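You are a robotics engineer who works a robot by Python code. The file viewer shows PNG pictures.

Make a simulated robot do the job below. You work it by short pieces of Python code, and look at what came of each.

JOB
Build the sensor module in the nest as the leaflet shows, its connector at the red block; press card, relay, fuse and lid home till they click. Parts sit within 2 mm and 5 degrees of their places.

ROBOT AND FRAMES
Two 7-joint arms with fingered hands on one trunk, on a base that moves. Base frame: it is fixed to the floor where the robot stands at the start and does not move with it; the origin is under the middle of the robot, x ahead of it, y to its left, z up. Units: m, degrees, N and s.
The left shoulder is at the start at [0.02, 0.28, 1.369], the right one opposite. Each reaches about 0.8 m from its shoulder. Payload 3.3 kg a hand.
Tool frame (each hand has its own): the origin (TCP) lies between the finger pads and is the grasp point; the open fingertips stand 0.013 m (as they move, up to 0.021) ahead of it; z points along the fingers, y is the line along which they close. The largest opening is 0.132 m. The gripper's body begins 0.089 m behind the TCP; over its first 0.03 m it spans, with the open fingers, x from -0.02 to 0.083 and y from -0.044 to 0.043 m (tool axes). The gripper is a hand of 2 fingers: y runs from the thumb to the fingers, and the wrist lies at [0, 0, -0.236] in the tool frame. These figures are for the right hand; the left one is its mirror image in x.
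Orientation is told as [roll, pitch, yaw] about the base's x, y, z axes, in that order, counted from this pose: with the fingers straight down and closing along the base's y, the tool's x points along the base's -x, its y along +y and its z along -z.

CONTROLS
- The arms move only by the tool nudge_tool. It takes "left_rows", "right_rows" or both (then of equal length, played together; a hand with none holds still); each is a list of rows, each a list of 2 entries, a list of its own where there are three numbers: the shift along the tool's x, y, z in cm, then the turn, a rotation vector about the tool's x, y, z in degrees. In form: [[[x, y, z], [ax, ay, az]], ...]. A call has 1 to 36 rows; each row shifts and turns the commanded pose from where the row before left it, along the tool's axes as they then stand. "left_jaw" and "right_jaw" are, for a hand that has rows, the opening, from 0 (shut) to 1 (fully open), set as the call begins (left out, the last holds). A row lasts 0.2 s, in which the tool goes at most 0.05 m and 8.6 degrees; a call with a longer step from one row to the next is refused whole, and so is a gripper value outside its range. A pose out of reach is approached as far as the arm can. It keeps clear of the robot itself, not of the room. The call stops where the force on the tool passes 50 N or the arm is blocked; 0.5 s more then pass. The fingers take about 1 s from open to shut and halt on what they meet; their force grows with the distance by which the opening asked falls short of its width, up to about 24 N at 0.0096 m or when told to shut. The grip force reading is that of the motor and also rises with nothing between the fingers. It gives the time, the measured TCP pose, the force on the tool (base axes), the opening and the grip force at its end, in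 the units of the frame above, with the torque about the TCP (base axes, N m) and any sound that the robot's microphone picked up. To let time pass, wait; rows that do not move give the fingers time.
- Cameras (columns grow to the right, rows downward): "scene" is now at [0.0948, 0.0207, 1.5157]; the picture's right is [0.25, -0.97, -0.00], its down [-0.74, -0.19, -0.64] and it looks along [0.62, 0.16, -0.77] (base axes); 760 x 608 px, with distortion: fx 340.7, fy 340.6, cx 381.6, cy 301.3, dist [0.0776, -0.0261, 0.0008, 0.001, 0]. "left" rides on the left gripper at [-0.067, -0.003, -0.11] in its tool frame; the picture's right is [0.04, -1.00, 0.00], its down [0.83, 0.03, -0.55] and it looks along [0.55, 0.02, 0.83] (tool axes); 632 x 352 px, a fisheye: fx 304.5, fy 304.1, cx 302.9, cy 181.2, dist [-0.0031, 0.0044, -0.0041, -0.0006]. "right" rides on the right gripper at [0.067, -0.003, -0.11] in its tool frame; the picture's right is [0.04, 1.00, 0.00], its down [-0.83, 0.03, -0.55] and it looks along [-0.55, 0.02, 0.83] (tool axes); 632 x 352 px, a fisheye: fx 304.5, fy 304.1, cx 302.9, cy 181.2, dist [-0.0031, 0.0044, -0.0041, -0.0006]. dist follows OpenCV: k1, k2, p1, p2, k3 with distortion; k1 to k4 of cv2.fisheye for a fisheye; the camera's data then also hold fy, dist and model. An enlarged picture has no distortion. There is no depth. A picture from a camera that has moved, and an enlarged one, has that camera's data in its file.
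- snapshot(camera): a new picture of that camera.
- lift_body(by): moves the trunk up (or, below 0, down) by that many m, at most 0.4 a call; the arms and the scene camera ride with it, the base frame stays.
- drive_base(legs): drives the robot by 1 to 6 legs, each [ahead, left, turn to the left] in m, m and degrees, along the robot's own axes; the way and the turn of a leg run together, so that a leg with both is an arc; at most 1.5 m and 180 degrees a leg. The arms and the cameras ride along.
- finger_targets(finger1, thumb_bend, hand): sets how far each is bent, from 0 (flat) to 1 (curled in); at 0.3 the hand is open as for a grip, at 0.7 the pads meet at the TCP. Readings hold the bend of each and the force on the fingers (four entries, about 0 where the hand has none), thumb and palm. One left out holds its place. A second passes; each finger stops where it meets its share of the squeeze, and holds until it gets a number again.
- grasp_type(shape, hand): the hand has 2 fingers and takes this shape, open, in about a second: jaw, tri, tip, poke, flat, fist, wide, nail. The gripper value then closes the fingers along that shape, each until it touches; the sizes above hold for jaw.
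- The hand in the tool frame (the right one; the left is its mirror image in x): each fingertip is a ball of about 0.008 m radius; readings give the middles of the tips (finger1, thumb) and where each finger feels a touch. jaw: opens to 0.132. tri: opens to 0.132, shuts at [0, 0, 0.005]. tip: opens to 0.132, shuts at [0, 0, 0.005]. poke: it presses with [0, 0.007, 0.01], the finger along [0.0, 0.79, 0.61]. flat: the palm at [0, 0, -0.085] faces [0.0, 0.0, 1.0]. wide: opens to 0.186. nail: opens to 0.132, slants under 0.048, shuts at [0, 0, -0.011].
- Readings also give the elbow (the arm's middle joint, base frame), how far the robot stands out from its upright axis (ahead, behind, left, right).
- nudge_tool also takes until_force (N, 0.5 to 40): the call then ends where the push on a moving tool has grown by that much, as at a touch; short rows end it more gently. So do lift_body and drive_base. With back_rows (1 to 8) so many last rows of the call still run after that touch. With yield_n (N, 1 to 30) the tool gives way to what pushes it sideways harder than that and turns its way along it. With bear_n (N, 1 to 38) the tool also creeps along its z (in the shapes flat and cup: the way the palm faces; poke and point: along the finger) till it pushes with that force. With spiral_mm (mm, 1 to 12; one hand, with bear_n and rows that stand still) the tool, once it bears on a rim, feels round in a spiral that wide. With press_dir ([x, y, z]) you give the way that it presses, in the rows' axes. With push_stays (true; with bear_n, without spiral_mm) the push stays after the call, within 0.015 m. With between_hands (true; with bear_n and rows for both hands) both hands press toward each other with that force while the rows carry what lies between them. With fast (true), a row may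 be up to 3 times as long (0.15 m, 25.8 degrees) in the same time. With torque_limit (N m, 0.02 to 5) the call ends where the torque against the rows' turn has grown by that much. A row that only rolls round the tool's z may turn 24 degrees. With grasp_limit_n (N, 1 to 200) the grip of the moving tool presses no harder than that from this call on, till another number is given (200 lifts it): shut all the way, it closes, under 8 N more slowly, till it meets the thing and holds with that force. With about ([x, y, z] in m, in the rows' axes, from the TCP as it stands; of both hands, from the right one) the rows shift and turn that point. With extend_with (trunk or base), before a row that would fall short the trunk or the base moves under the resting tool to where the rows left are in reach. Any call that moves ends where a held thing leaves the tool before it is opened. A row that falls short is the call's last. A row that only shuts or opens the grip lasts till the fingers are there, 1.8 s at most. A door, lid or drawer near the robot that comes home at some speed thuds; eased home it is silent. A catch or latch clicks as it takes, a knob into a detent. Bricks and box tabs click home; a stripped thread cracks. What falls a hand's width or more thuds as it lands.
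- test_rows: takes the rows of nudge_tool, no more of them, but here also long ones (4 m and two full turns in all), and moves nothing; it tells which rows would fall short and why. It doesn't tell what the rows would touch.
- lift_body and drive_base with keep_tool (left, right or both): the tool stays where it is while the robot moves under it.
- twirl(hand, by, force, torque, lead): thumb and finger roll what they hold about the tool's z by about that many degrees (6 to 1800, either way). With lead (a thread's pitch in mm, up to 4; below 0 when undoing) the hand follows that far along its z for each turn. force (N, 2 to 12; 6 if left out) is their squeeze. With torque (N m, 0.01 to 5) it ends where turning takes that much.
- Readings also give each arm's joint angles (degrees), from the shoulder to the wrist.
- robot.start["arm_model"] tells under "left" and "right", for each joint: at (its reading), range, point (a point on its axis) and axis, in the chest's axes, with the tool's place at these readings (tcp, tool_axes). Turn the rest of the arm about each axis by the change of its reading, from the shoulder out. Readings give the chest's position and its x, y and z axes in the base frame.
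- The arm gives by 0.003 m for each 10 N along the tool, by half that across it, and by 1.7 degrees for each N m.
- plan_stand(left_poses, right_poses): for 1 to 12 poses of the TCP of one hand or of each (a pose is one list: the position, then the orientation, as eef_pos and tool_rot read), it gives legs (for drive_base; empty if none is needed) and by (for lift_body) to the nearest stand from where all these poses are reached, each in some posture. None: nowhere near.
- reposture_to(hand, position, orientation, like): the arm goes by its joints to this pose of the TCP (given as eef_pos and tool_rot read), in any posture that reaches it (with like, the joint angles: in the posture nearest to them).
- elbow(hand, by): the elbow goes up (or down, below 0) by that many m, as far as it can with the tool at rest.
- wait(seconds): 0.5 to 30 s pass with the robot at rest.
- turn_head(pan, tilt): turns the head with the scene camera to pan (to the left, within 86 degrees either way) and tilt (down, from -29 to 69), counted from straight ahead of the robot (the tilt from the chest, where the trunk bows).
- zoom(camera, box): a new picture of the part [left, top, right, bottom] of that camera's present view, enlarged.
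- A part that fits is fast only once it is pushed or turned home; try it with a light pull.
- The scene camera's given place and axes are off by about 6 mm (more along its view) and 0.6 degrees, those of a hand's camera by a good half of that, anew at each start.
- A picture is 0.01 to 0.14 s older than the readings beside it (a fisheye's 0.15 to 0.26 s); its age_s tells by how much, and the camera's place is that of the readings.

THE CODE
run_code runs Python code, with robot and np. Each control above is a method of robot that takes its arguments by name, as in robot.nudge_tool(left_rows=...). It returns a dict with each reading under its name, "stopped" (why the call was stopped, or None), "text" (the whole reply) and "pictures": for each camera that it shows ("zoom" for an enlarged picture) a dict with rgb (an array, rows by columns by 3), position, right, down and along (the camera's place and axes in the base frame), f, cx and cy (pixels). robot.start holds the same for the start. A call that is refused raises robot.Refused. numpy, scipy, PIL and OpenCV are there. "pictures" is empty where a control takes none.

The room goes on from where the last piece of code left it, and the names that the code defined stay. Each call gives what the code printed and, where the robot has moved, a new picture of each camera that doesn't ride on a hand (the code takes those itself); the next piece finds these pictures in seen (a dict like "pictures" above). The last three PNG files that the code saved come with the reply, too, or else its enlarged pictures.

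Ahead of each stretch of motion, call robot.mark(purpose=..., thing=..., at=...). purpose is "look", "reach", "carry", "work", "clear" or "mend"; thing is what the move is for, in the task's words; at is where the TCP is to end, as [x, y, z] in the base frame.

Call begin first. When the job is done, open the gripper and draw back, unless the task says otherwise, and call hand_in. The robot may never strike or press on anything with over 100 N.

Request:
begin()

```text
The code runs in /workdir/runs/start0.
time_s: 0.0
left_eef_pos: [0.3567, 0.2008, 1.1556]
left_tool_rot: [0.0, 0.2, -0.1]
left_force: [0.4, -0.4, 0.0]
left_moment: [-0.01, 0.0, 0.01]
left_width: 0.1321
left_finger_force: 0.0
left_shape: jaw
left_bend: [0.3, 0.3]
left_finger forces: [0.0, 0.0, 0.1, 0.0, 0.0, 0.0]
left_fingertips: [[0.0002, 0.0738, 0.005], [-0.0004, -0.0748, 0.0042]]
left_joint angles: [124.1, 24.9, -115.3, 113.3, -68.7, 24.0, -93.9]
left_elbow: [0.2537, 0.379, 1.5134]
right_eef_pos: [0.3701, -0.1736, 1.0971]
right_tool_rot: [0.0, 0.1, 0.0]
right_force: [0.4, 0.4, -0.8]
right_moment: [0.02, 0.02, -0.04]
right_width: 0.1316
right_finger_force: 0.0
right_shape: jaw
right_bend: [0.3, 0.3]
right_finger forces: [0.0, 0.1, 0.0, 0.0, 0.0, 0.0]
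right_fingertips: [[0.0003, 0.0731, 0.005], [-0.0002, -0.0734, 0.0043]]
right_joint angles: [115.3, 18.4, -118.4, 107.5, -64.1, 16.7, 87.0]
right_elbow: [0.2825, -0.3476, 1.4775]
trunk travel left (down, up): [-0.65, 0.111]
robot x, y, heading: [0.0012, -0.0003, -0.1]
stands out: [0.448, 0.28, 0.446, 0.413]
chest position: [0.0058, 0.0, 1.3677]
chest axes: [[1.0, 0.0, -0.0058], [0.0, 1.0, -0.0002], [0.0058, 0.0002, 1.0]]
head pan, tilt: [14.6, 49.8]
at 0 s; pictures: scene
```

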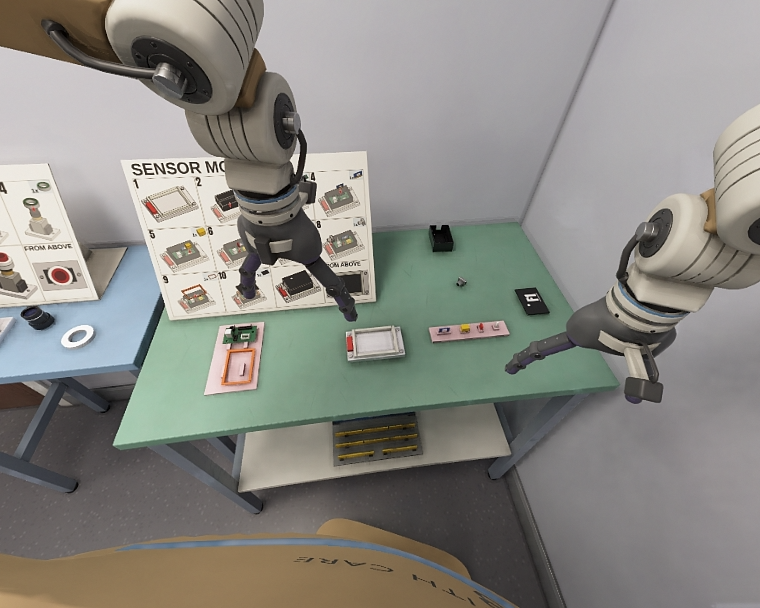

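```python
import numpy as np
from PIL import Image
print(robot.start.keys())
for k,v in robot.start.items():
    if k not in('pictures','text'): print(k, v)
p=robot.start['pictures']['scene']; print({k:v for k,v in p.items() if k!='rgb'})
z=robot.zoom(camera='scene',box=[115,140,385,330]); print(z.keys(), {k:v for k,v in z['pictures']['zoom'].items() if k!='rgb'}, z['pictures']['zoom']['rgb'].shape)
z=robot.zoom(camera='scene',box=[190,310,310,406])
z=robot.zoom(camera='scene',box=[410,210,570,360])
```

```text
dict_keys(['stopped', 'text', 'time_s', 'left_eef_pos', 'left_tool_rot', 'left_force', 'left_moment', 'left_width', 'left_finger_force', 'left_shape', 'left_bend', 'left_finger forces', 'left_fingertips', 'left_joint angles', 'left_elbow', 'right_eef_pos', 'right_tool_rot', 'right_force', 'right_moment', 'right_width', 'right_finger_force', 'right_shape', 'right_bend', 'right_finger forces', 'right_fingertips', 'right_joint angles', 'right_elbow', 'trunk travel left (down, up)', 'robot x, y, heading', 'stands out', 'chest position', 'chest axes', 'head pan, tilt', 'pictures', 'arm_model'])
stopped None
time_s 0.0
left_eef_pos [0.3567, 0.2008, 1.1556]
left_tool_rot [0.0, 0.2, -0.1]
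left_force [0.4, -0.4, 0.0]
left_moment [-0.01, 0.0, 0.01]
left_width 0.1321
left_finger_force 0.0
left_shape jaw
left_bend [0.3, 0.3]
left_finger forces [0.0, 0.0, 0.1, 0.0, 0.0, 0.0]
left_fingertips [[0.0002, 0.0738, 0.005], [-0.0004, -0.0748, 0.0042]]
left_joint angles [124.1, 24.9, -115.3, 113.3, -68.7, 24.0, -93.9]
left_elbow [0.2537, 0.379, 1.5134]
right_eef_pos [0.3701, -0.1736, 1.0971]
right_tool_rot [0.0, 0.1, 0.0]
right_force [0.4, 0.4, -0.8]
right_moment [0.02, 0.02, -0.04]
right_width 0.1316
right_finger_force 0.0
right_shape jaw
right_bend [0.3, 0.3]
right_finger forces [0.0, 0.1, 0.0, 0.0, 0.0, 0.0]
right_fingertips [[0.0003, 0.0731, 0.005], [-0.0002, -0.0734, 0.0043]]
right_joint angles [115.3, 18.4, -118.4, 107.5, -64.1, 16.7, 87.0]
right_elbow [0.2825, -0.3476, 1.4775]
trunk travel left (down, up) [-0.65, 0.111]
robot x, y, heading [0.0012, -0.0003, -0.1]
stands out [0.448, 0.28, 0.446, 0.413]
chest position [0.0058, 0.0, 1.3677]
chest axes [[1.0, 0.0, -0.0058], [0.0, 1.0, -0.0002], [0.0058, 0.0002, 1.0]]
head pan, tilt [14.6, 49.8]
arm_model {'left': {'at': [124.08, 24.87, -115.3, 113.31, -68.72, 24.0, -93.86], 'range': [[-66.0, 170.0], [-23.0, 147.0], [-147.0, 147.0], [2.0, 144.0], [-84.0, 84.0], [-115.0, 115.0], [-172.0, 172.0]], 'point': [[0.0147, 0.2139, 0.001], [0.0147, 0.28, 0.001], [0.0802, 0.3167, 0.0457], [0.2487, 0.3792, 0.146], [0.3165, 0.1988, 0.0924], [0.3458, 0.2008, 0.028], [0.3463, 0.2008, -0.027]], 'axis': [[0.0, -1.0, -0.0002], [-0.5635, -0.0001, 0.8261], [-0.7495, -0.4204, -0.5114], [0.3611, 0.3878, -0.8481], [-0.9079, -0.0614, -0.4146], [-0.0673, 0.9977, -0.0004], [-0.0086, -0.0002, 1.0]], 'slides': [False, False, False, False, False, False, False], 'tcp': [0.3479, 0.2008, -0.2084], 'tool_axes': [[-1.0, 0.0, -0.0086], [0.0, 1.0, 0.0002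], [0.0086, 0.0002, -1.0]]}, 'right': {'at': [115.26, 18.39, -118.35, 107.51, -64.06, 16.74, 87.04], 'range': [[-66.0, 170.0], [-23.0, 147.0], [-147.0, 147.0], [2.0, 144.0], [-84.0, 84.0], [-115.0, 115.0], [-172.0, 172.0]], 'point': [[0.0147, -0.2144, 0.0009], [0.0147, -0.2805, 0.0009], [0.0896, -0.308, 0.0366], [0.277, -0.3487, 0.111], [0.3389, -0.1736, 0.0367], [0.3599, -0.1747, -0.0309], [0.3603, -0.1747, -0.0859]], 'axis': [[0.0, -1.0, -0.0002], [0.4302, 0.0002, -0.9027], [0.8566, -0.3155, 0.4082], [-0.2434, 0.4505, 0.859], [0.9538, -0.0496, 0.2963], [0.0519, 0.9987, 0.0002], [0.0086, -0.0003, -1.0]], 'slides': [False, False, False, False, False, False, False], 'tcp': [0.3619, -0.1747, -0.2672], 'tool_axes': [[-1.0, 0.0002, -0.0086], [0.0002, 1.0, -0.0003], [0.0086, -0.0003, -1.0]]}}
{'position': array([0.0948, 0.0207, 1.5157]), 'right': array([ 2.520e-01, -9.677e-01, -8.000e-04]), 'down': array([-0.7418, -0.1926, -0.6424]), 'along': array([ 0.6215,  0.1624, -0.7664]), 'f': 340.7, 'cx': 381.6, 'cy': 301.3, 'fy': 340.6, 'dist': array([ 0.0776, -0.0261,  0.0008,  0.001 ,  0.    ]), 'model': 'radial', 'age_s': 0.028}
dict_keys(['stopped', 'text', '2.91 times; it has an f, cx and cy of its own', 'pictures']) {'position': array([0.0948, 0.0207, 1.5157]), 'right': array([ 2.520e-01, -9.677e-01, -8.000e-04]), 'down': array([-0.7418, -0.1926, -0.6424]), 'along': array([ 0.6215,  0.1624, -0.7664]), 'f': 991.3, 'cx': 750.0, 'cy': 492.8, 'age_s': 0.028} (607, 760, 3)
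at 0 s; pictures: 002_zoom.png, 003_zoom.png, 004_zoom.png
```

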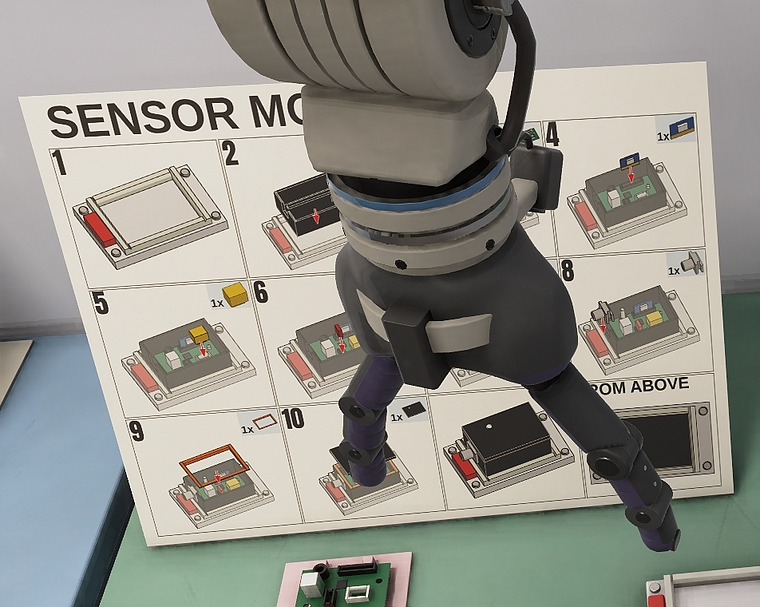

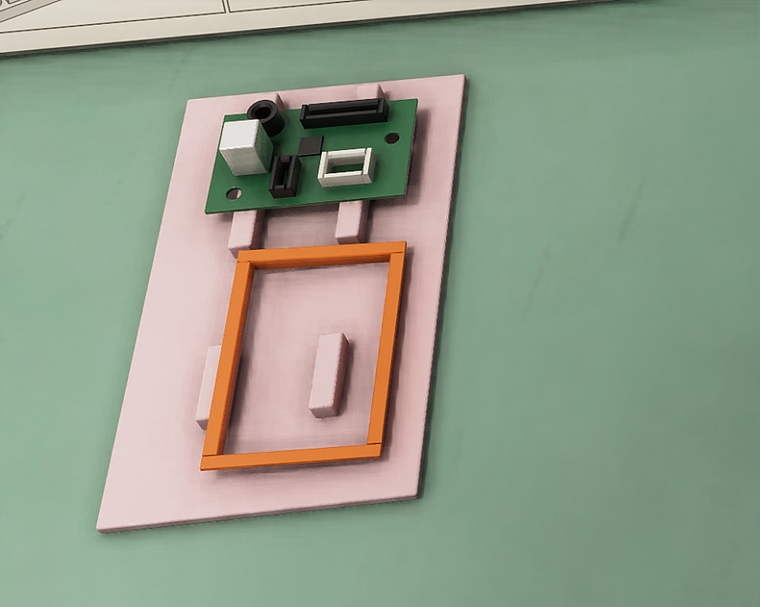

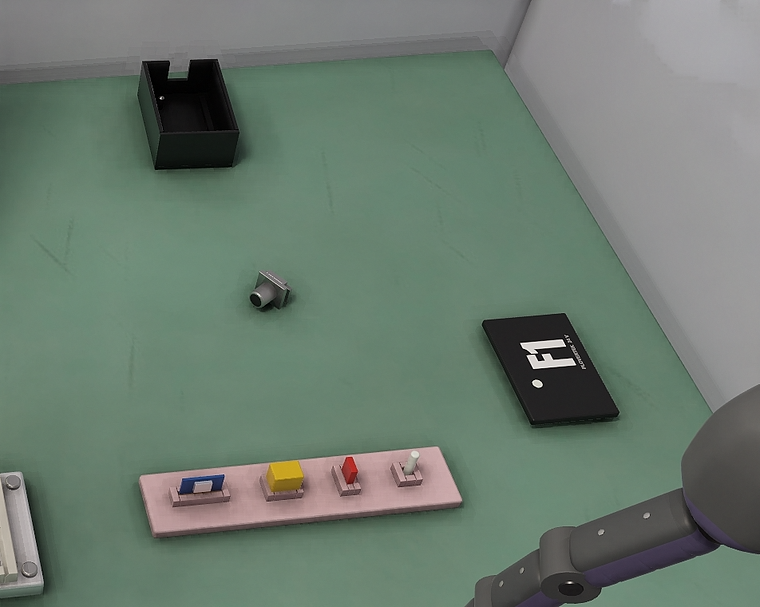

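```python
def save(p,name,scale=1):
    im=Image.fromarray(p['rgb'])
    if scale!=1: im=im.resize((int(im.width*scale),int(im.height*scale)),Image.LANCZOS)
    im.save(name)
def snap(c):
    r=robot.snapshot(camera=c); return r['pictures'][c]
def zoom(c,box):
    return robot.zoom(camera=c,box=box)['pictures']['zoom']
R0=snap('right'); L0=snap('left')
save(R0,'r.png',2); save(L0,'l.png',2)
print({k:v for k,v in R0.items() if k!='rgb'})
Z=zoom('scene',[335,305,420,373]); save(Z,'z.png')
```

```text
{'position': array([ 0.3046, -0.1751,  1.2078]), 'right': array([-3.990e-02,  9.992e-01,  3.000e-04]), 'down': array([0.834 , 0.0332, 0.5508]), 'along': array([ 0.5503,  0.0223, -0.8347]), 'f': 304.5, 'cx': 302.9, 'cy': 181.2, 'fy': 304.1, 'dist': array([-0.0031,  0.0044, -0.0041, -0.0006]), 'model': 'fisheye', 'age_s': 0.229}
at 0 s; pictures: r.png, l.png, z.png
```

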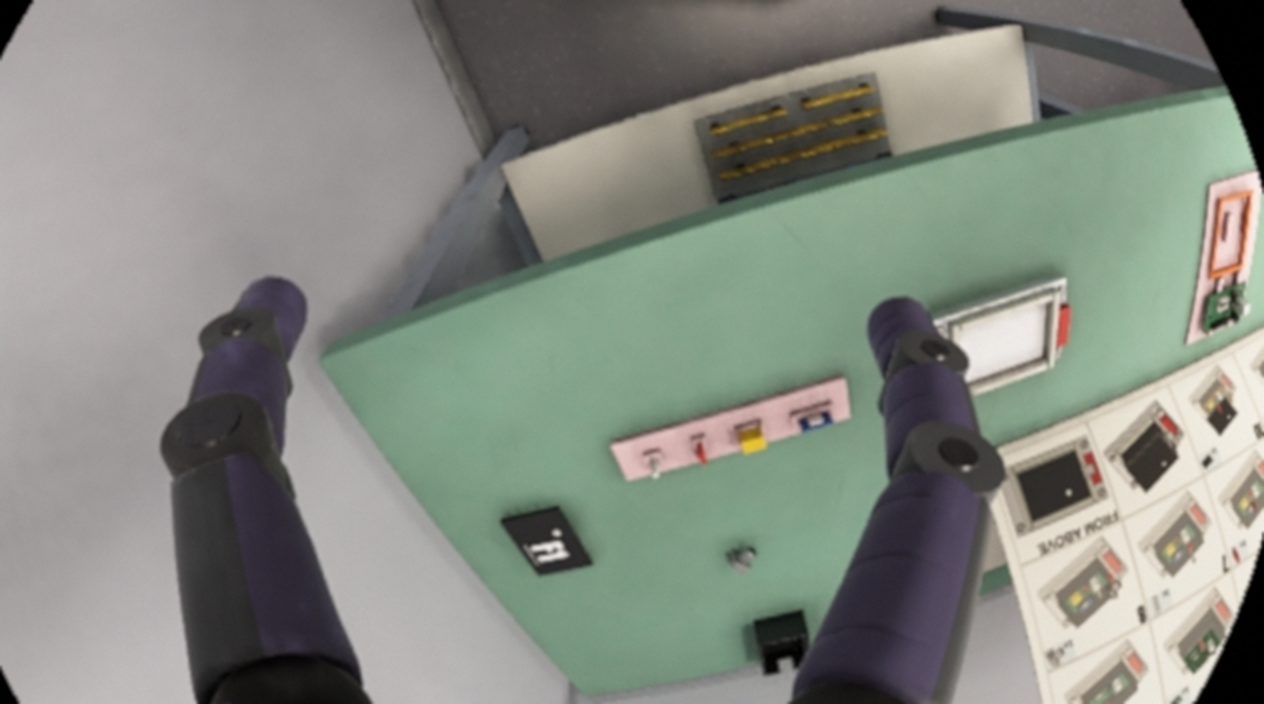

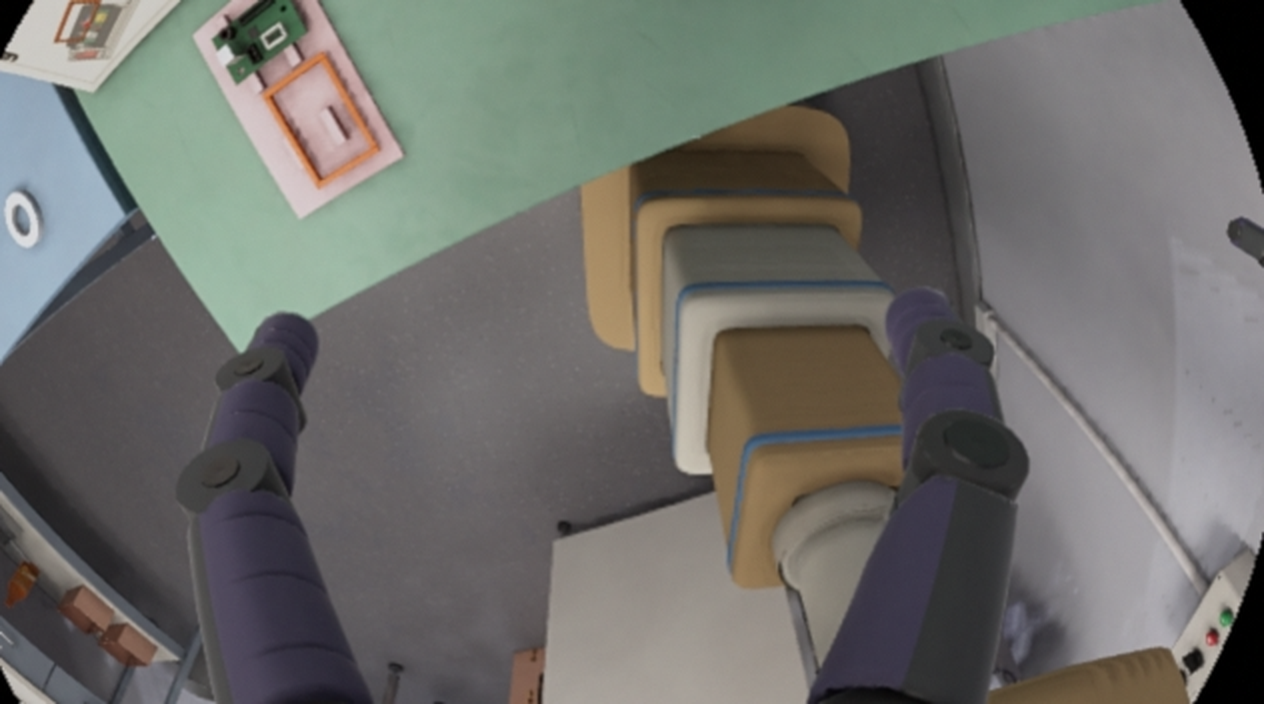

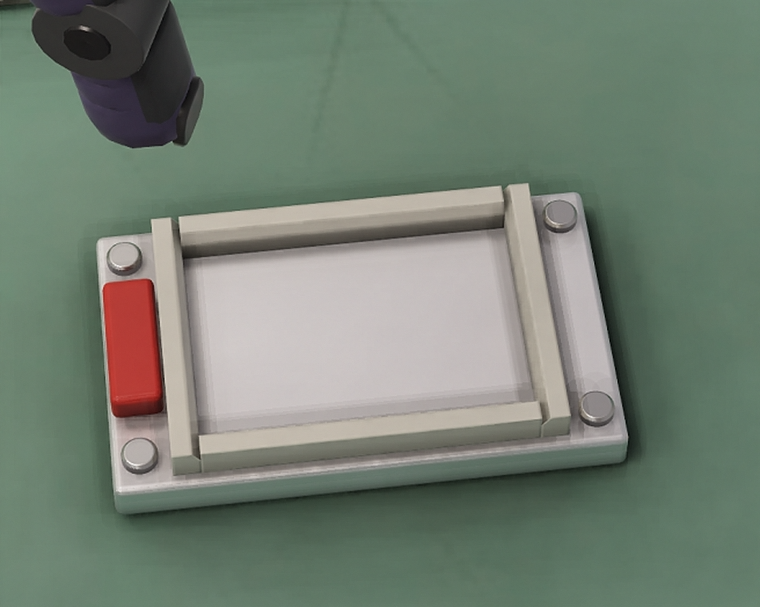

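```python
save(zoom('scene',[128,168,228,248]),'a.png')
save(zoom('scene',[140,222,255,318]),'b.png')
save(zoom('scene',[290,160,380,260]),'c.png')
```

```text
at 0 s; pictures: a.png, b.png, c.png
```

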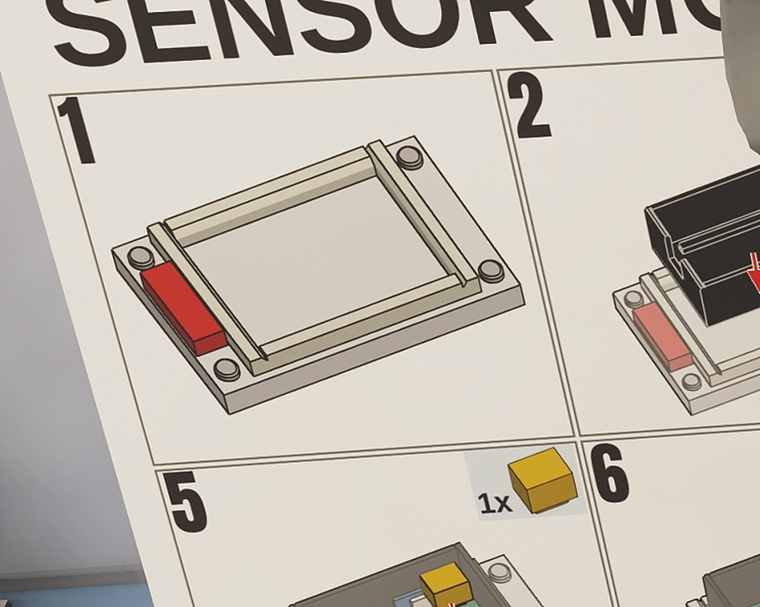

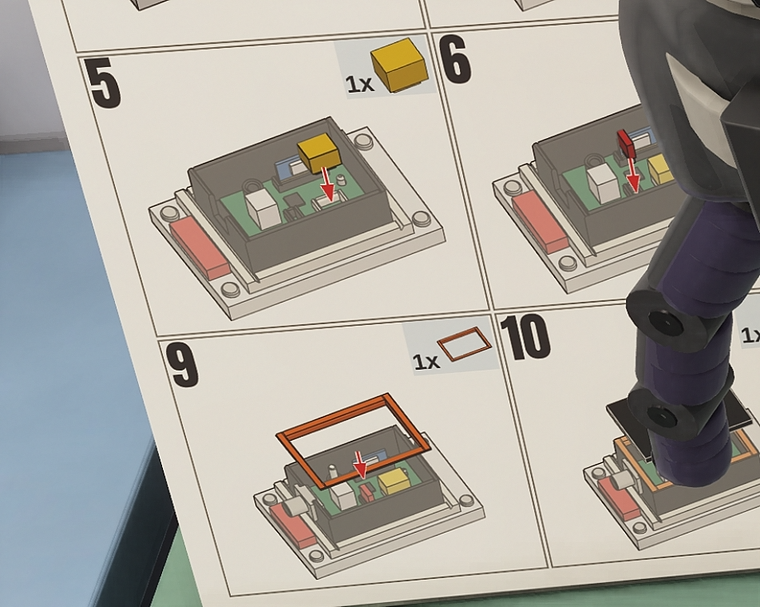

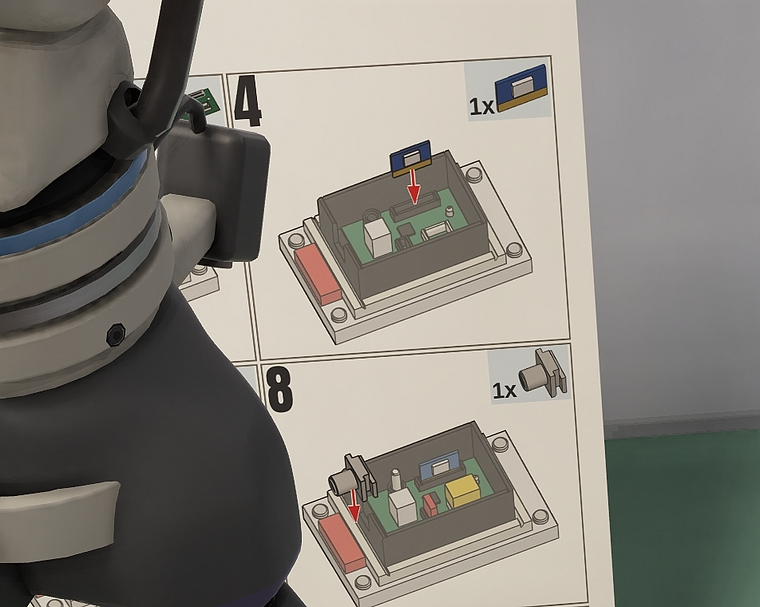

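```python
def rot180(p): 
    q=dict(p); q['rgb']=p['rgb'][::-1,::-1].copy(); return q
save(rot180(zoom('right',[490,160,632,352])),'a.png')
save(zoom('scene',[265,245,380,318]),'b.png')
save(zoom('scene',[195,160,300,310]),'c.png')
```

```text
at 0 s; pictures: a.png, b.png, c.png
```

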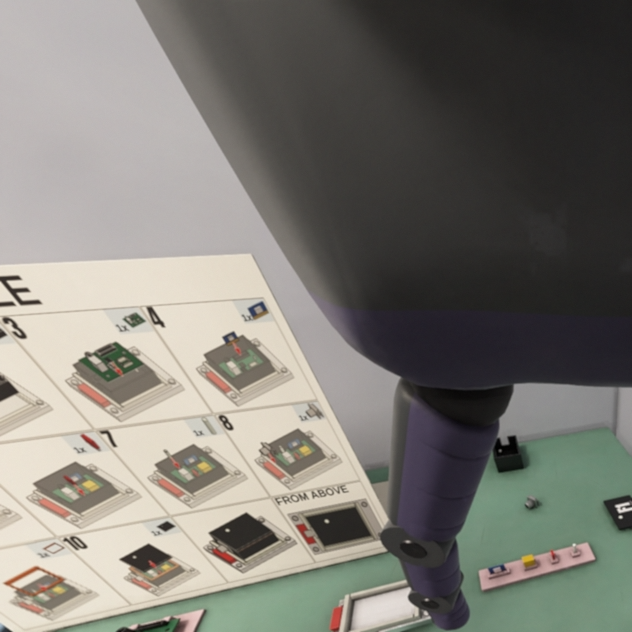

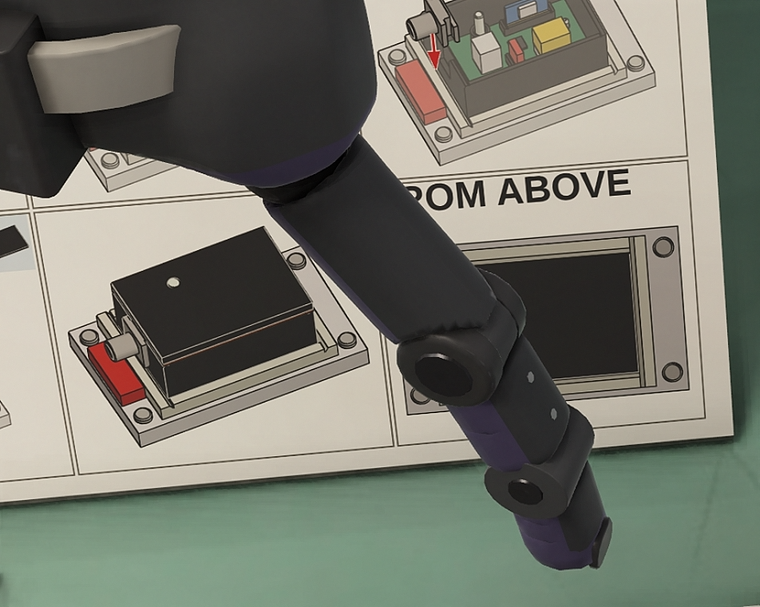

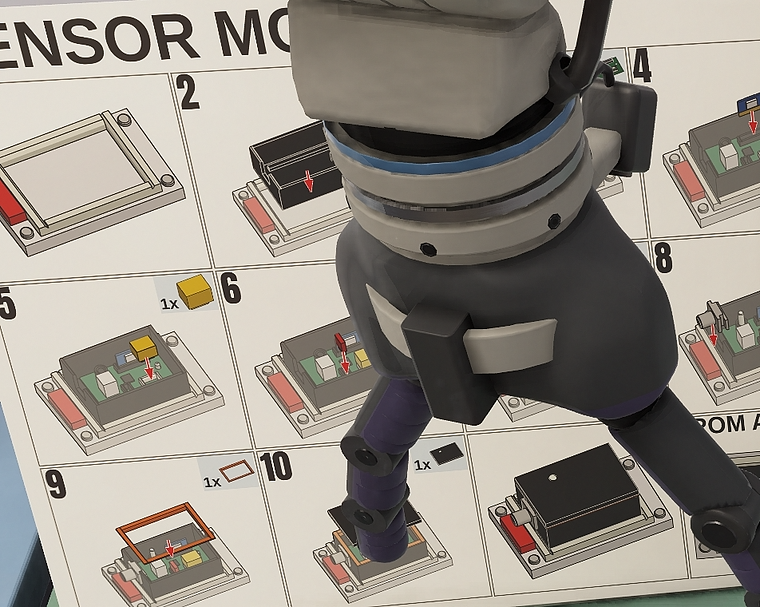

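```python
import cv2
def ray(p,u,v):
    if 'dist' in p and p.get('model')=='fisheye':
        K=np.array([[p['f'],0,p['cx']],[0,p['fy'],p['cy']],[0,0,1]])
        x,y=cv2.fisheye.undistortPoints(np.array([[[u,v]]],float),K,np.array(p['dist'],float)).ravel()
    elif 'dist' in p:
        K=np.array([[p['f'],0,p['cx']],[0,p['fy'],p['cy']],[0,0,1]])
        x,y=cv2.undistortPoints(np.array([[[u,v]]],float),K,np.array(p['dist'],float)).ravel()
    else:
        x,y=(u-p['cx'])/p['f'],(v-p['cy'])/p['f']
    d=x*np.array(p['right'])+y*np.array(p['down'])+np.array(p['along'])
    return np.array(p['position'],float),d/np.linalg.norm(d)
def onz(p,u,v,z):
    o,d=ray(p,u,v); return o+d*(z-o[2])/d[2]
def proj(p,X):
    X=np.atleast_2d(X)-np.array(p['position'])
    c=np.stack([X@p['right'],X@p['down'],X@p['along']],1)
    if 'dist' in p:
        K=np.array([[p['f'],0,p['cx']],[0,p['fy'],p['cy']],[0,0,1]])
        if p.get('model')=='fisheye':
            return cv2.fisheye.projectPoints(c.reshape(-1,1,3),np.zeros(3),np.zeros(3),K,np.array(p['dist'],float))[0].reshape(-1,2)
        return cv2.projectPoints(c,np.zeros(3),np.zeros(3),K,np.array(p['dist'],float))[0].reshape(-1,2)
    return np.stack([p['cx']+p['f']*c[:,0]/c[:,2],p['cy']+p['f']*c[:,1]/c[:,2]],1)
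def tri(*obs):
    A=np.zeros((3,3));b=np.zeros(3);rs=[]
    for p,u,v in obs:
        o,d=ray(p,u,v);M=np.eye(3)-np.outer(d,d);A+=M;b+=M@o;rs.append((o,M))
    X=np.linalg.solve(A,b)
    return X,[round(float(np.linalg.norm(M@(X-o))*1000),1) for o,M in rs]
np.set_printoptions(precision=4,suppress=True,linewidth=150)
Znest=Z
Zh=zoom('scene',[411,214,471,262]); save(Zh,'a.png')
Zs=zoom('scene',[424,300,516,360]); save(Zs,'b.png')
Zb=zoom('scene',[212,315,272,363]); save(Zb,'c.png')
for q in (Znest,Zh,Zs,Zb): print({k:v for k,v in q.items() if k!='rgb'})
```

```text
{'position': array([0.0948, 0.0207, 1.5157]), 'right': array([ 0.252 , -0.9677, -0.0008]), 'down': array([-0.7418, -0.1926, -0.6424]), 'along': array([ 0.6215,  0.1624, -0.7664]), 'f': 3049.8, 'cx': 416.7, 'cy': -33.3, 'age_s': 0.028}
{'position': array([0.0948, 0.0207, 1.5157]), 'right': array([ 0.252 , -0.9677, -0.0008]), 'down': array([-0.7418, -0.1926, -0.6424]), 'along': array([ 0.6215,  0.1624, -0.7664]), 'f': 4324.0, 'cx': -369.2, 'cy': 1103.0, 'age_s': 0.028}
{'position': array([0.0948, 0.0207, 1.5157]), 'right': array([ 0.252 , -0.9677, -0.0008]), 'down': array([-0.7418, -0.1926, -0.6424]), 'along': array([ 0.6215,  0.1624, -0.7664]), 'f': 2859.0, 'cx': -354.4, 'cy': 63.6, 'age_s': 0.028}
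{'position': array([0.0948, 0.0207, 1.5157]), 'right': array([ 0.252 , -0.9677, -0.0008]), 'down': array([-0.7418, -0.1926, -0.6424]), 'along': array([ 0.6215,  0.1624, -0.7664]), 'f': 4338.1, 'cx': 2133.9, 'cy': -171.0, 'age_s': 0.028}
at 0 s; pictures: a.png, b.png, c.png
```

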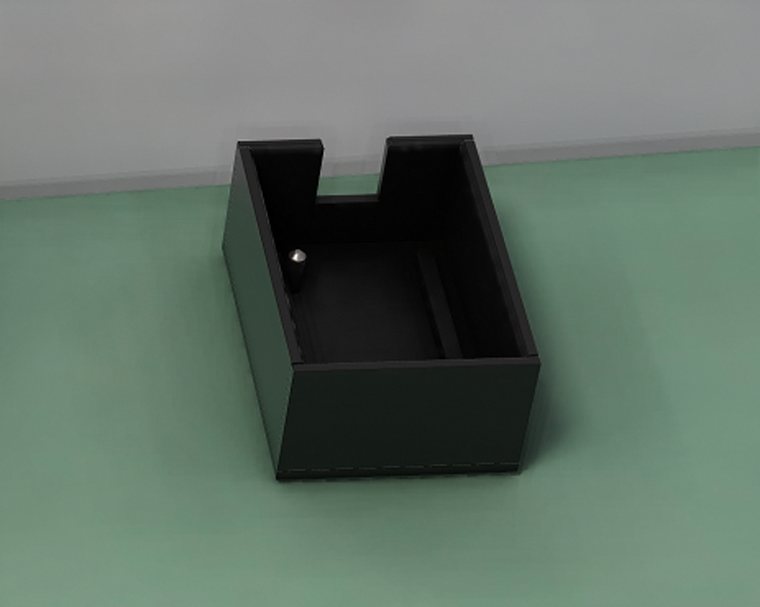

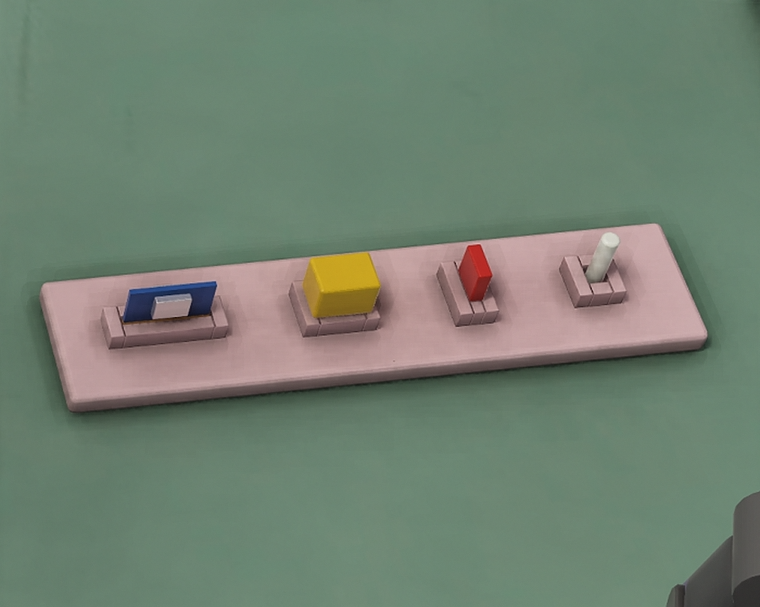

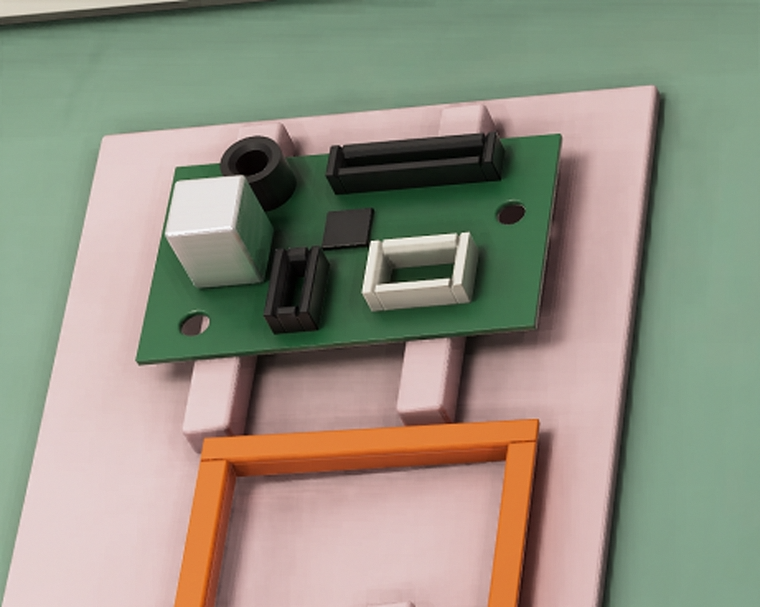

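```python
Zc=zoom('scene',[441,266,481,298]); save(Zc,'a.png')
Zl=zoom('scene',[502,278,562,326]); save(Zl,'b.png')
Zg=zoom('scene',[205,343,273,397]); save(Zg,'c.png')
for q in (Zc,Zl,Zg): print({k:v for k,v in q.items() if k!='rgb'})
```

```text
{'position': array([0.0948, 0.0207, 1.5157]), 'right': array([ 0.252 , -0.9677, -0.0008]), 'down': array([-0.7418, -0.1926, -0.6424]), 'along': array([ 0.6215,  0.1624, -0.7664]), 'f': 5607.6, 'cx': -919.8, 'cy': 620.7, 'age_s': 0.028}
{'position': array([0.0948, 0.0207, 1.5157]), 'right': array([ 0.252 , -0.9677, -0.0008]), 'down': array([-0.7418, -0.1926, -0.6424]), 'along': array([ 0.6215,  0.1624, -0.7664]), 'f': 4345.2, 'cx': -1507.1, 'cy': 294.9, 'age_s': 0.028}
{'position': array([0.0948, 0.0207, 1.5157]), 'right': array([ 0.252 , -0.9677, -0.0008]), 'down': array([-0.7418, -0.1926, -0.6424]), 'along': array([ 0.6215,  0.1624, -0.7664]), 'f': 3860.3, 'cx': 1970.6, 'cy': -463.5, 'age_s': 0.028}
at 0 s; pictures: a.png, b.png, c.png
```

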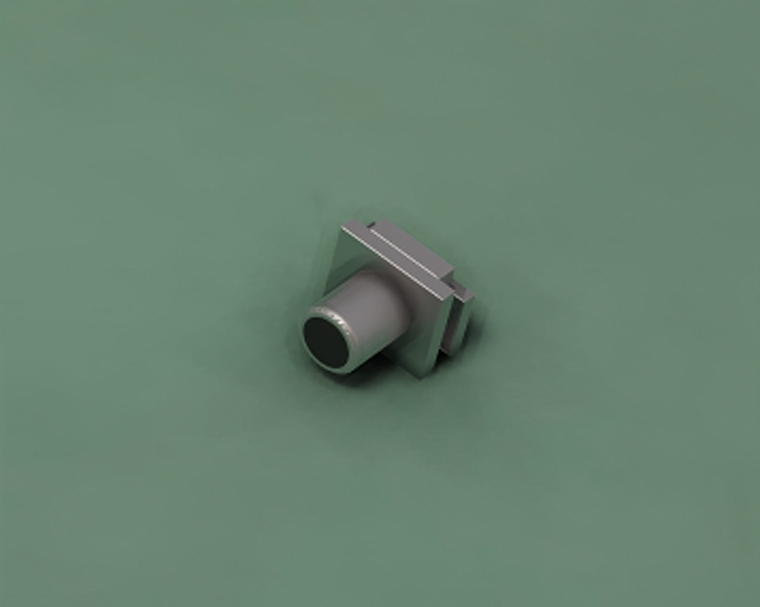

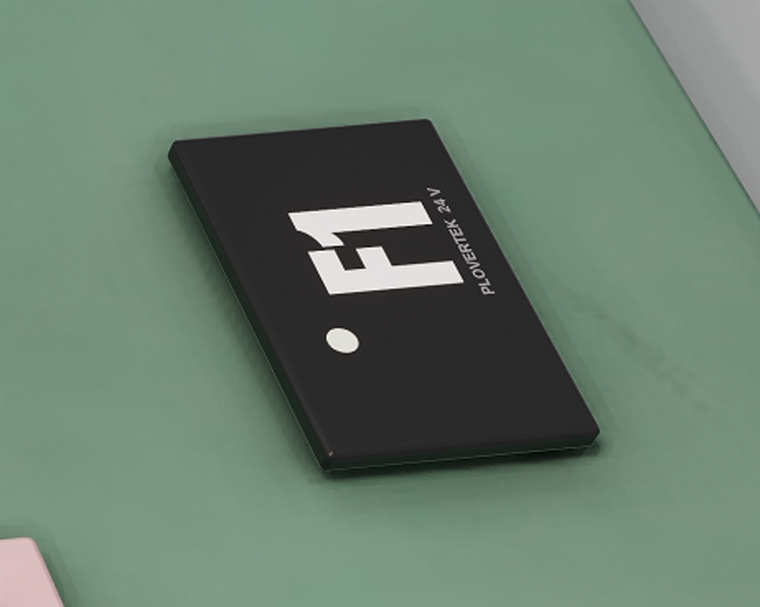

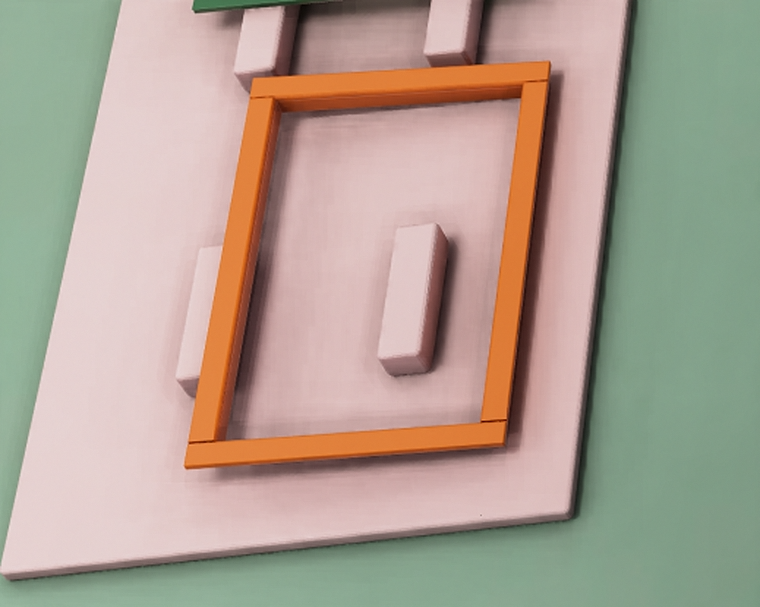

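```python
Rs=zoom('right',[295,160,435,270]); save(Rs,'a.png',1.5)
Lg=zoom('left',[90,0,210,115]); save(Lg,'b.png',1.5)
Rl=zoom('right',[240,230,420,345]); save(Rl,'c.png',1.5)
for q in (Rs,Lg,Rl): print({k:v for k,v in q.items() if k!='rgb'},q['rgb'].shape)
```

```text
{'position': array([ 0.3046, -0.1751,  1.2078]), 'right': array([-0.0399,  0.9992,  0.0003]), 'down': array([0.834 , 0.0332, 0.5508]), 'along': array([ 0.5503,  0.0223, -0.8347]), 'f': 1250.8, 'cx': 33.3, 'cy': 161.1, 'age_s': 0.229} (632, 632, 3)
{'position': array([0.4243, 0.1975, 1.2661]), 'right': array([-0.0416, -0.9992, -0.0003]), 'down': array([-0.8328,  0.0346,  0.5526]), 'along': array([-0.552 ,  0.0232, -0.8335]), 'f': 928.8, 'cx': 929.4, 'cy': 818.1, 'age_s': 0.204} (632, 632, 3)
{'position': array([ 0.3046, -0.1751,  1.2078]), 'right': array([-0.0399,  0.9992,  0.0003]), 'down': array([0.834 , 0.0332, 0.5508]), 'along': array([ 0.5503,  0.0223, -0.8347]), 'f': 920.9, 'cx': 214.6, 'cy': -51.2, 'age_s': 0.229} (632, 632, 3)
at 0 s; pictures: a.png, b.png, c.png
```

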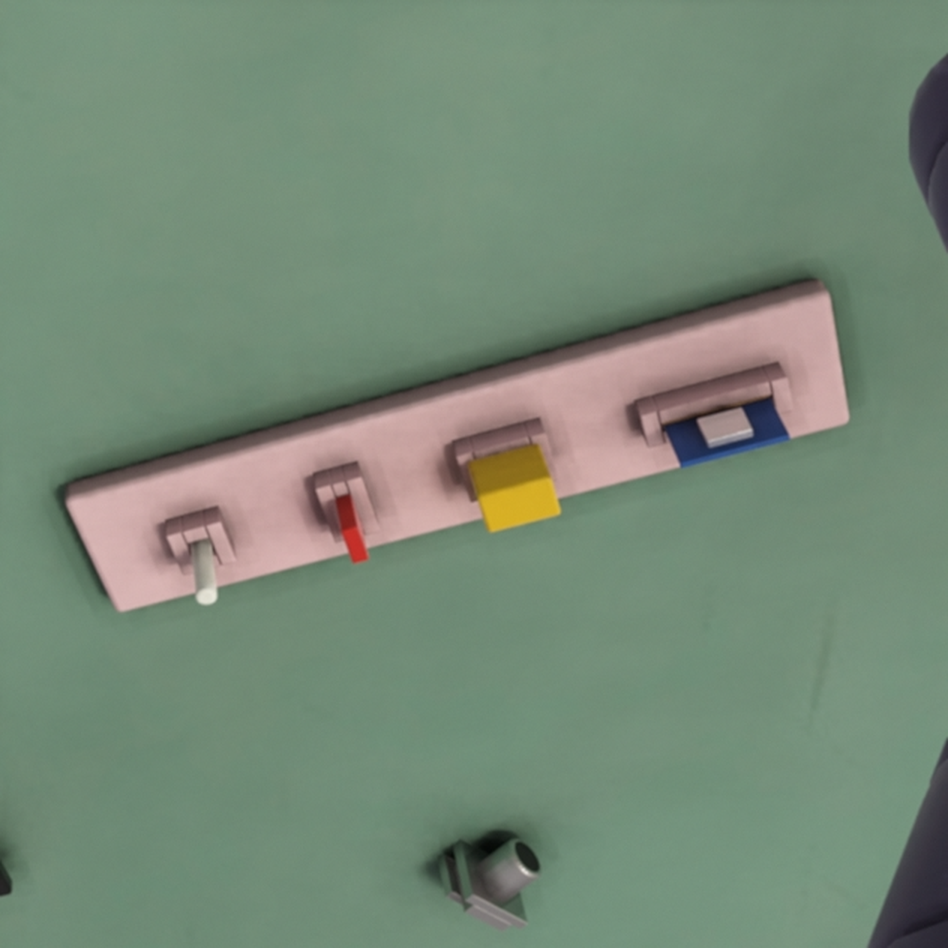

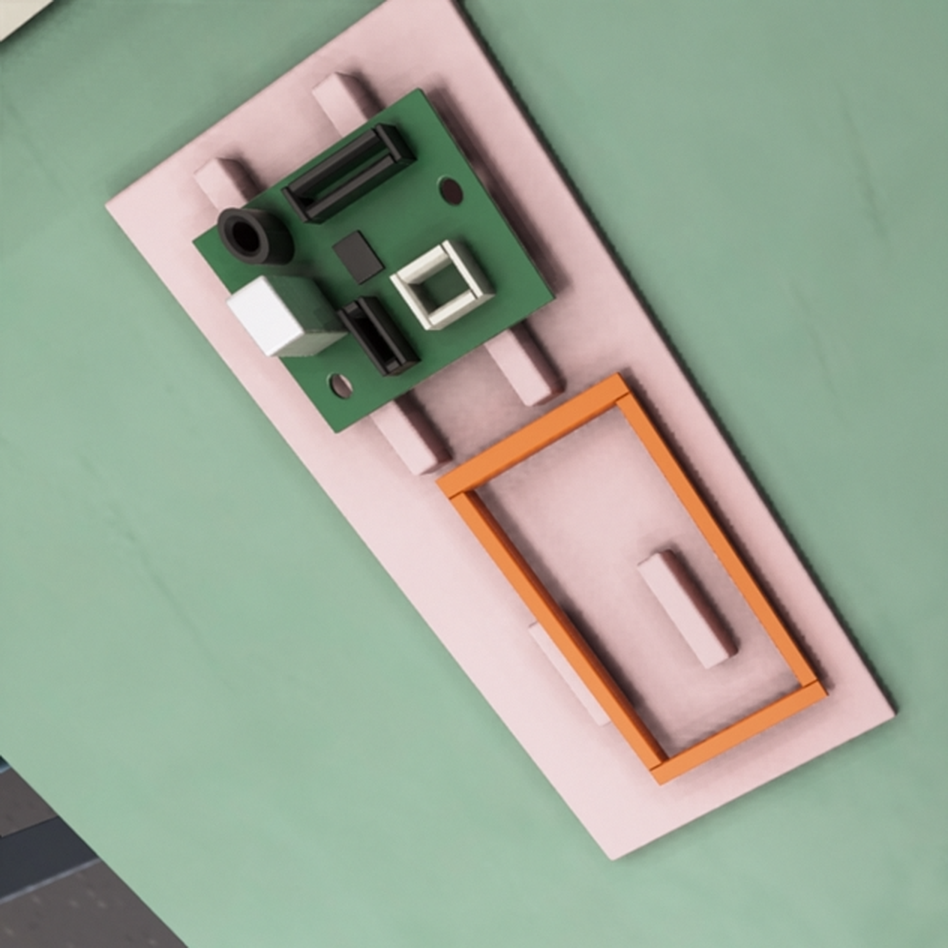

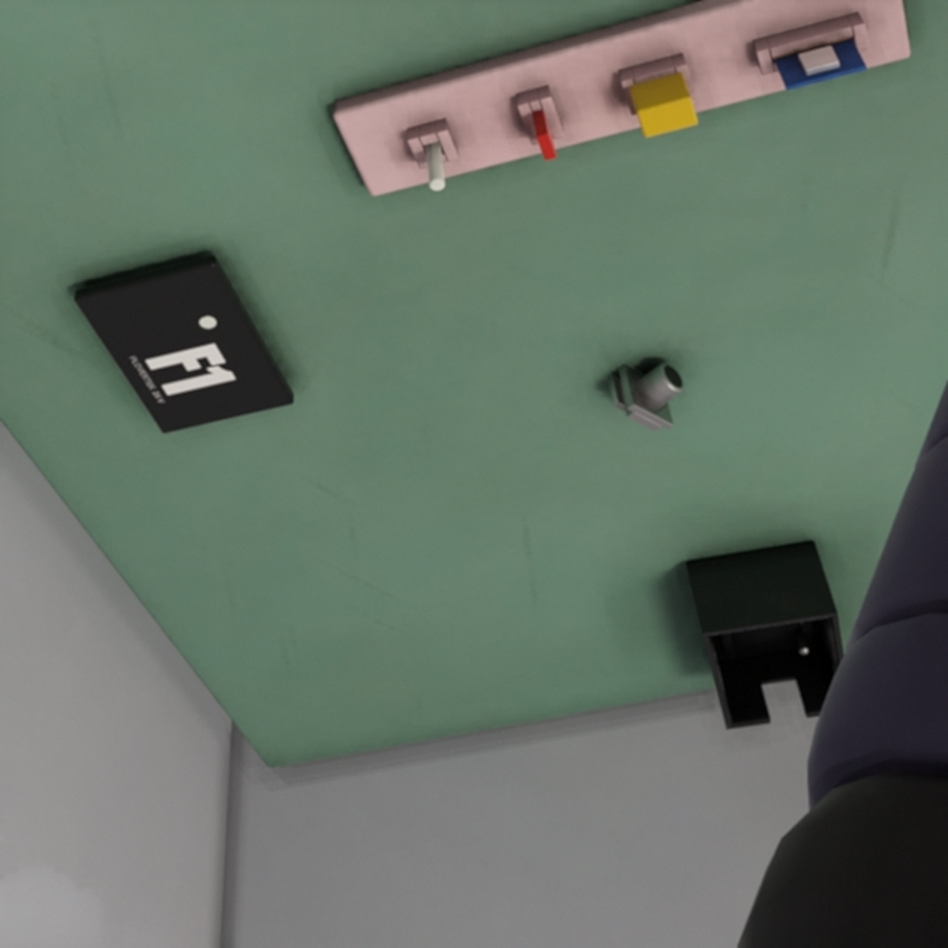

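```python
def s(p,u,v,k=1.5): return (p,(u+0.5)/k-0.5,(v+0.5)/k-0.5)
pts={
'strip FL':[(Zs,68,404),s(Rs,826,288)],
'strip BL':[(Zs,42,285),s(Rs,849,421)],
'strip BR':[(Zs,657,224),s(Rs,120,611)],
'strip FR':[(Zs,707,339),s(Rs,67,496)],
'pipe top':[(Zs,611,240),s(Rs,207,596)],
'lid dot':[(Zl,342,340),s(Rl,208,322)],
'lid FL':[(Zl,329,458),s(Rl,216,260)],
'lid FR':[(Zl,599,432),s(Rl,76,296)],
'lid BR':[(Zl,430,120),s(Rl,164,432)],
'lid BL':[(Zl,175,142),s(Rl,293,402)],
'hous FL':[(Zh,293,372),s(Rl,836,617)],
'hous FR':[(Zh,540,364),s(Rl,702,636)],
'hous BR':[(Zh,472,135),s(Rl,727,728)],
'hous FLb':[(Zh,277,479),s(Rl,813,541)],
'hous FRb':[(Zh,520,472),s(Rl,686,561)],
'pin':[(Zh,297,254),s(Rl,804,651)],
'conn face':[(Zc,326,343),s(Rs,527,857)],
'pcb FL':[(Zb,136,361),s(Lg,335,432)],
'pcb FR':[(Zb,535,327),s(Lg,553,297)],
'pcb BR':[(Zb,561,134),s(Lg,417,88)],
'pcb BL':[(Zb,176,167),s(Lg,193,241)],
'pcb h1':[(Zb,195,323),s(Lg,341,385)],
'pcb h2':[(Zb,511,212),s(Lg,451,190)],
'gas BL':[(Zg,253,78),s(Lg,436,482)],
'gas BR':[(Zg,550,61),s(Lg,617,373)],
'gas FR':[(Zg,504,443),s(Lg,826,694)],
'gas FL':[(Zg,185,466),s(Lg,660,784)],
'mat FL':[(Zg,2,574),s(Lg,612,859)],
'mat FR':[(Zg,574,514),s(Lg,895,713)],
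'mat BL':[(Zb,103,137),s(Lg,106,205)],
}
P={}
for k,o in pts.items():
    X,e=tri(*o);P[k]=X;print(k,X,e)
```

```text
strip FL [0.5495 0.0179 0.8444] [0.4, 0.4]
strip BL [0.5848 0.0315 0.8491] [0.7, 0.7]
strip BR [ 0.6609 -0.141   0.8409] [2.9, 2.9]
strip FR [ 0.6262 -0.1571  0.8355] [2.4, 2.4]
pipe top [ 0.6301 -0.1223  0.8665] [2.6, 2.6]
lid dot [ 0.7231 -0.1998  0.847 ] [4.2, 4.2]
lid FL [ 0.6951 -0.1976  0.8422] [3.4, 3.4]
lid FR [ 0.7142 -0.2498  0.8439] [4.3, 4.3]
lid BR [ 0.783  -0.2169  0.8527] [4.4, 4.4]
lid BL [ 0.7665 -0.166   0.8496] [3.9, 3.9]
hous FL [0.8557 0.0644 0.8822] [3.3, 3.3]
hous FR [0.8722 0.0111 0.8823] [3.4, 3.4]
hous BR [0.9491 0.037  0.8823] [2.4, 2.4]
hous FLb [0.8578 0.0651 0.8474] [2.2, 2.2]
hous FRb [0.8725 0.0112 0.8489] [2.3, 2.3]
pin [0.9215 0.072  0.8613] [2.2, 2.2]
conn face [ 0.7423 -0.0191  0.8529] [2.5, 2.5]
pcb FL [0.4088 0.461  0.8744] [2.7, 2.7]
pcb FR [0.4335 0.3973 0.874 ] [2.7, 2.7]
pcb BR [0.4723 0.4126 0.8743] [2.7, 2.7]
pcb BL [0.4479 0.4766 0.8738] [2.9, 2.9]
pcb h1 [0.4184 0.455  0.8745] [2.8, 2.8]
pcb h2 [0.4543 0.4128 0.8744] [2.9, 2.9]
gas BL [0.3971 0.44   0.8761] [2.9, 2.9]
gas BR [0.4177 0.389  0.8716] [2.9, 2.9]
gas FR [0.3419 0.3581 0.8716] [2.8, 2.8]
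gas FL [0.3213 0.4088 0.8763] [2.8, 2.8]
mat FL [0.2977 0.4355 0.8662] [2.7, 2.7]
mat FR [0.3348 0.3426 0.8654] [2.6, 2.6]
mat BL [0.4562 0.5008 0.8634] [2.9, 2.9]
at 0 s; pictures: none, as the robot has not moved
```

```python
import time
from scipy.optimize import least_squares
from scipy.spatial.transform import Rotation as Rot
S0=robot.start['pictures']['scene']
for nm,(u,v) in dict(tFL=(113,445),tFR=(619,385),tBR=(520,222),leafL=(170,321),leafR=(376,302)).items():
    print(nm,onz(S0,u,v,0.855))
for nm,(u,v) in dict(nFL=(114,492),nFR=(628,438),nBR=(582,193),nBL=(96,238)).items():
    print(nm,onz(Znest,u,v,0.865))
Rn=zoom('right',[455,125,555,205]); save(Rn,'a.png',1.5)
Rb=zoom('right',[575,80,631,180]); save(Rb,'b.png',1.5)
Zt=zoom('scene',[495,335,560,387]); save(Zt,'c.png')
```

```text
tFL [0.1791 0.5473 0.855 ]
tFR [ 0.5369 -0.3635  0.855 ]
tBR [ 1.0467 -0.1716  0.855 ]
leafL [0.4465 0.6293 0.855 ]
leafR [0.6248 0.1738 0.855 ]
nFL [0.4426 0.1878 0.865 ]
nFR [0.4889 0.07   0.865 ]
nBR [0.5585 0.0972 0.865 ]
nBL [0.5128 0.2159 0.865 ]
at 0 s; pictures: a.png, b.png, c.png
```

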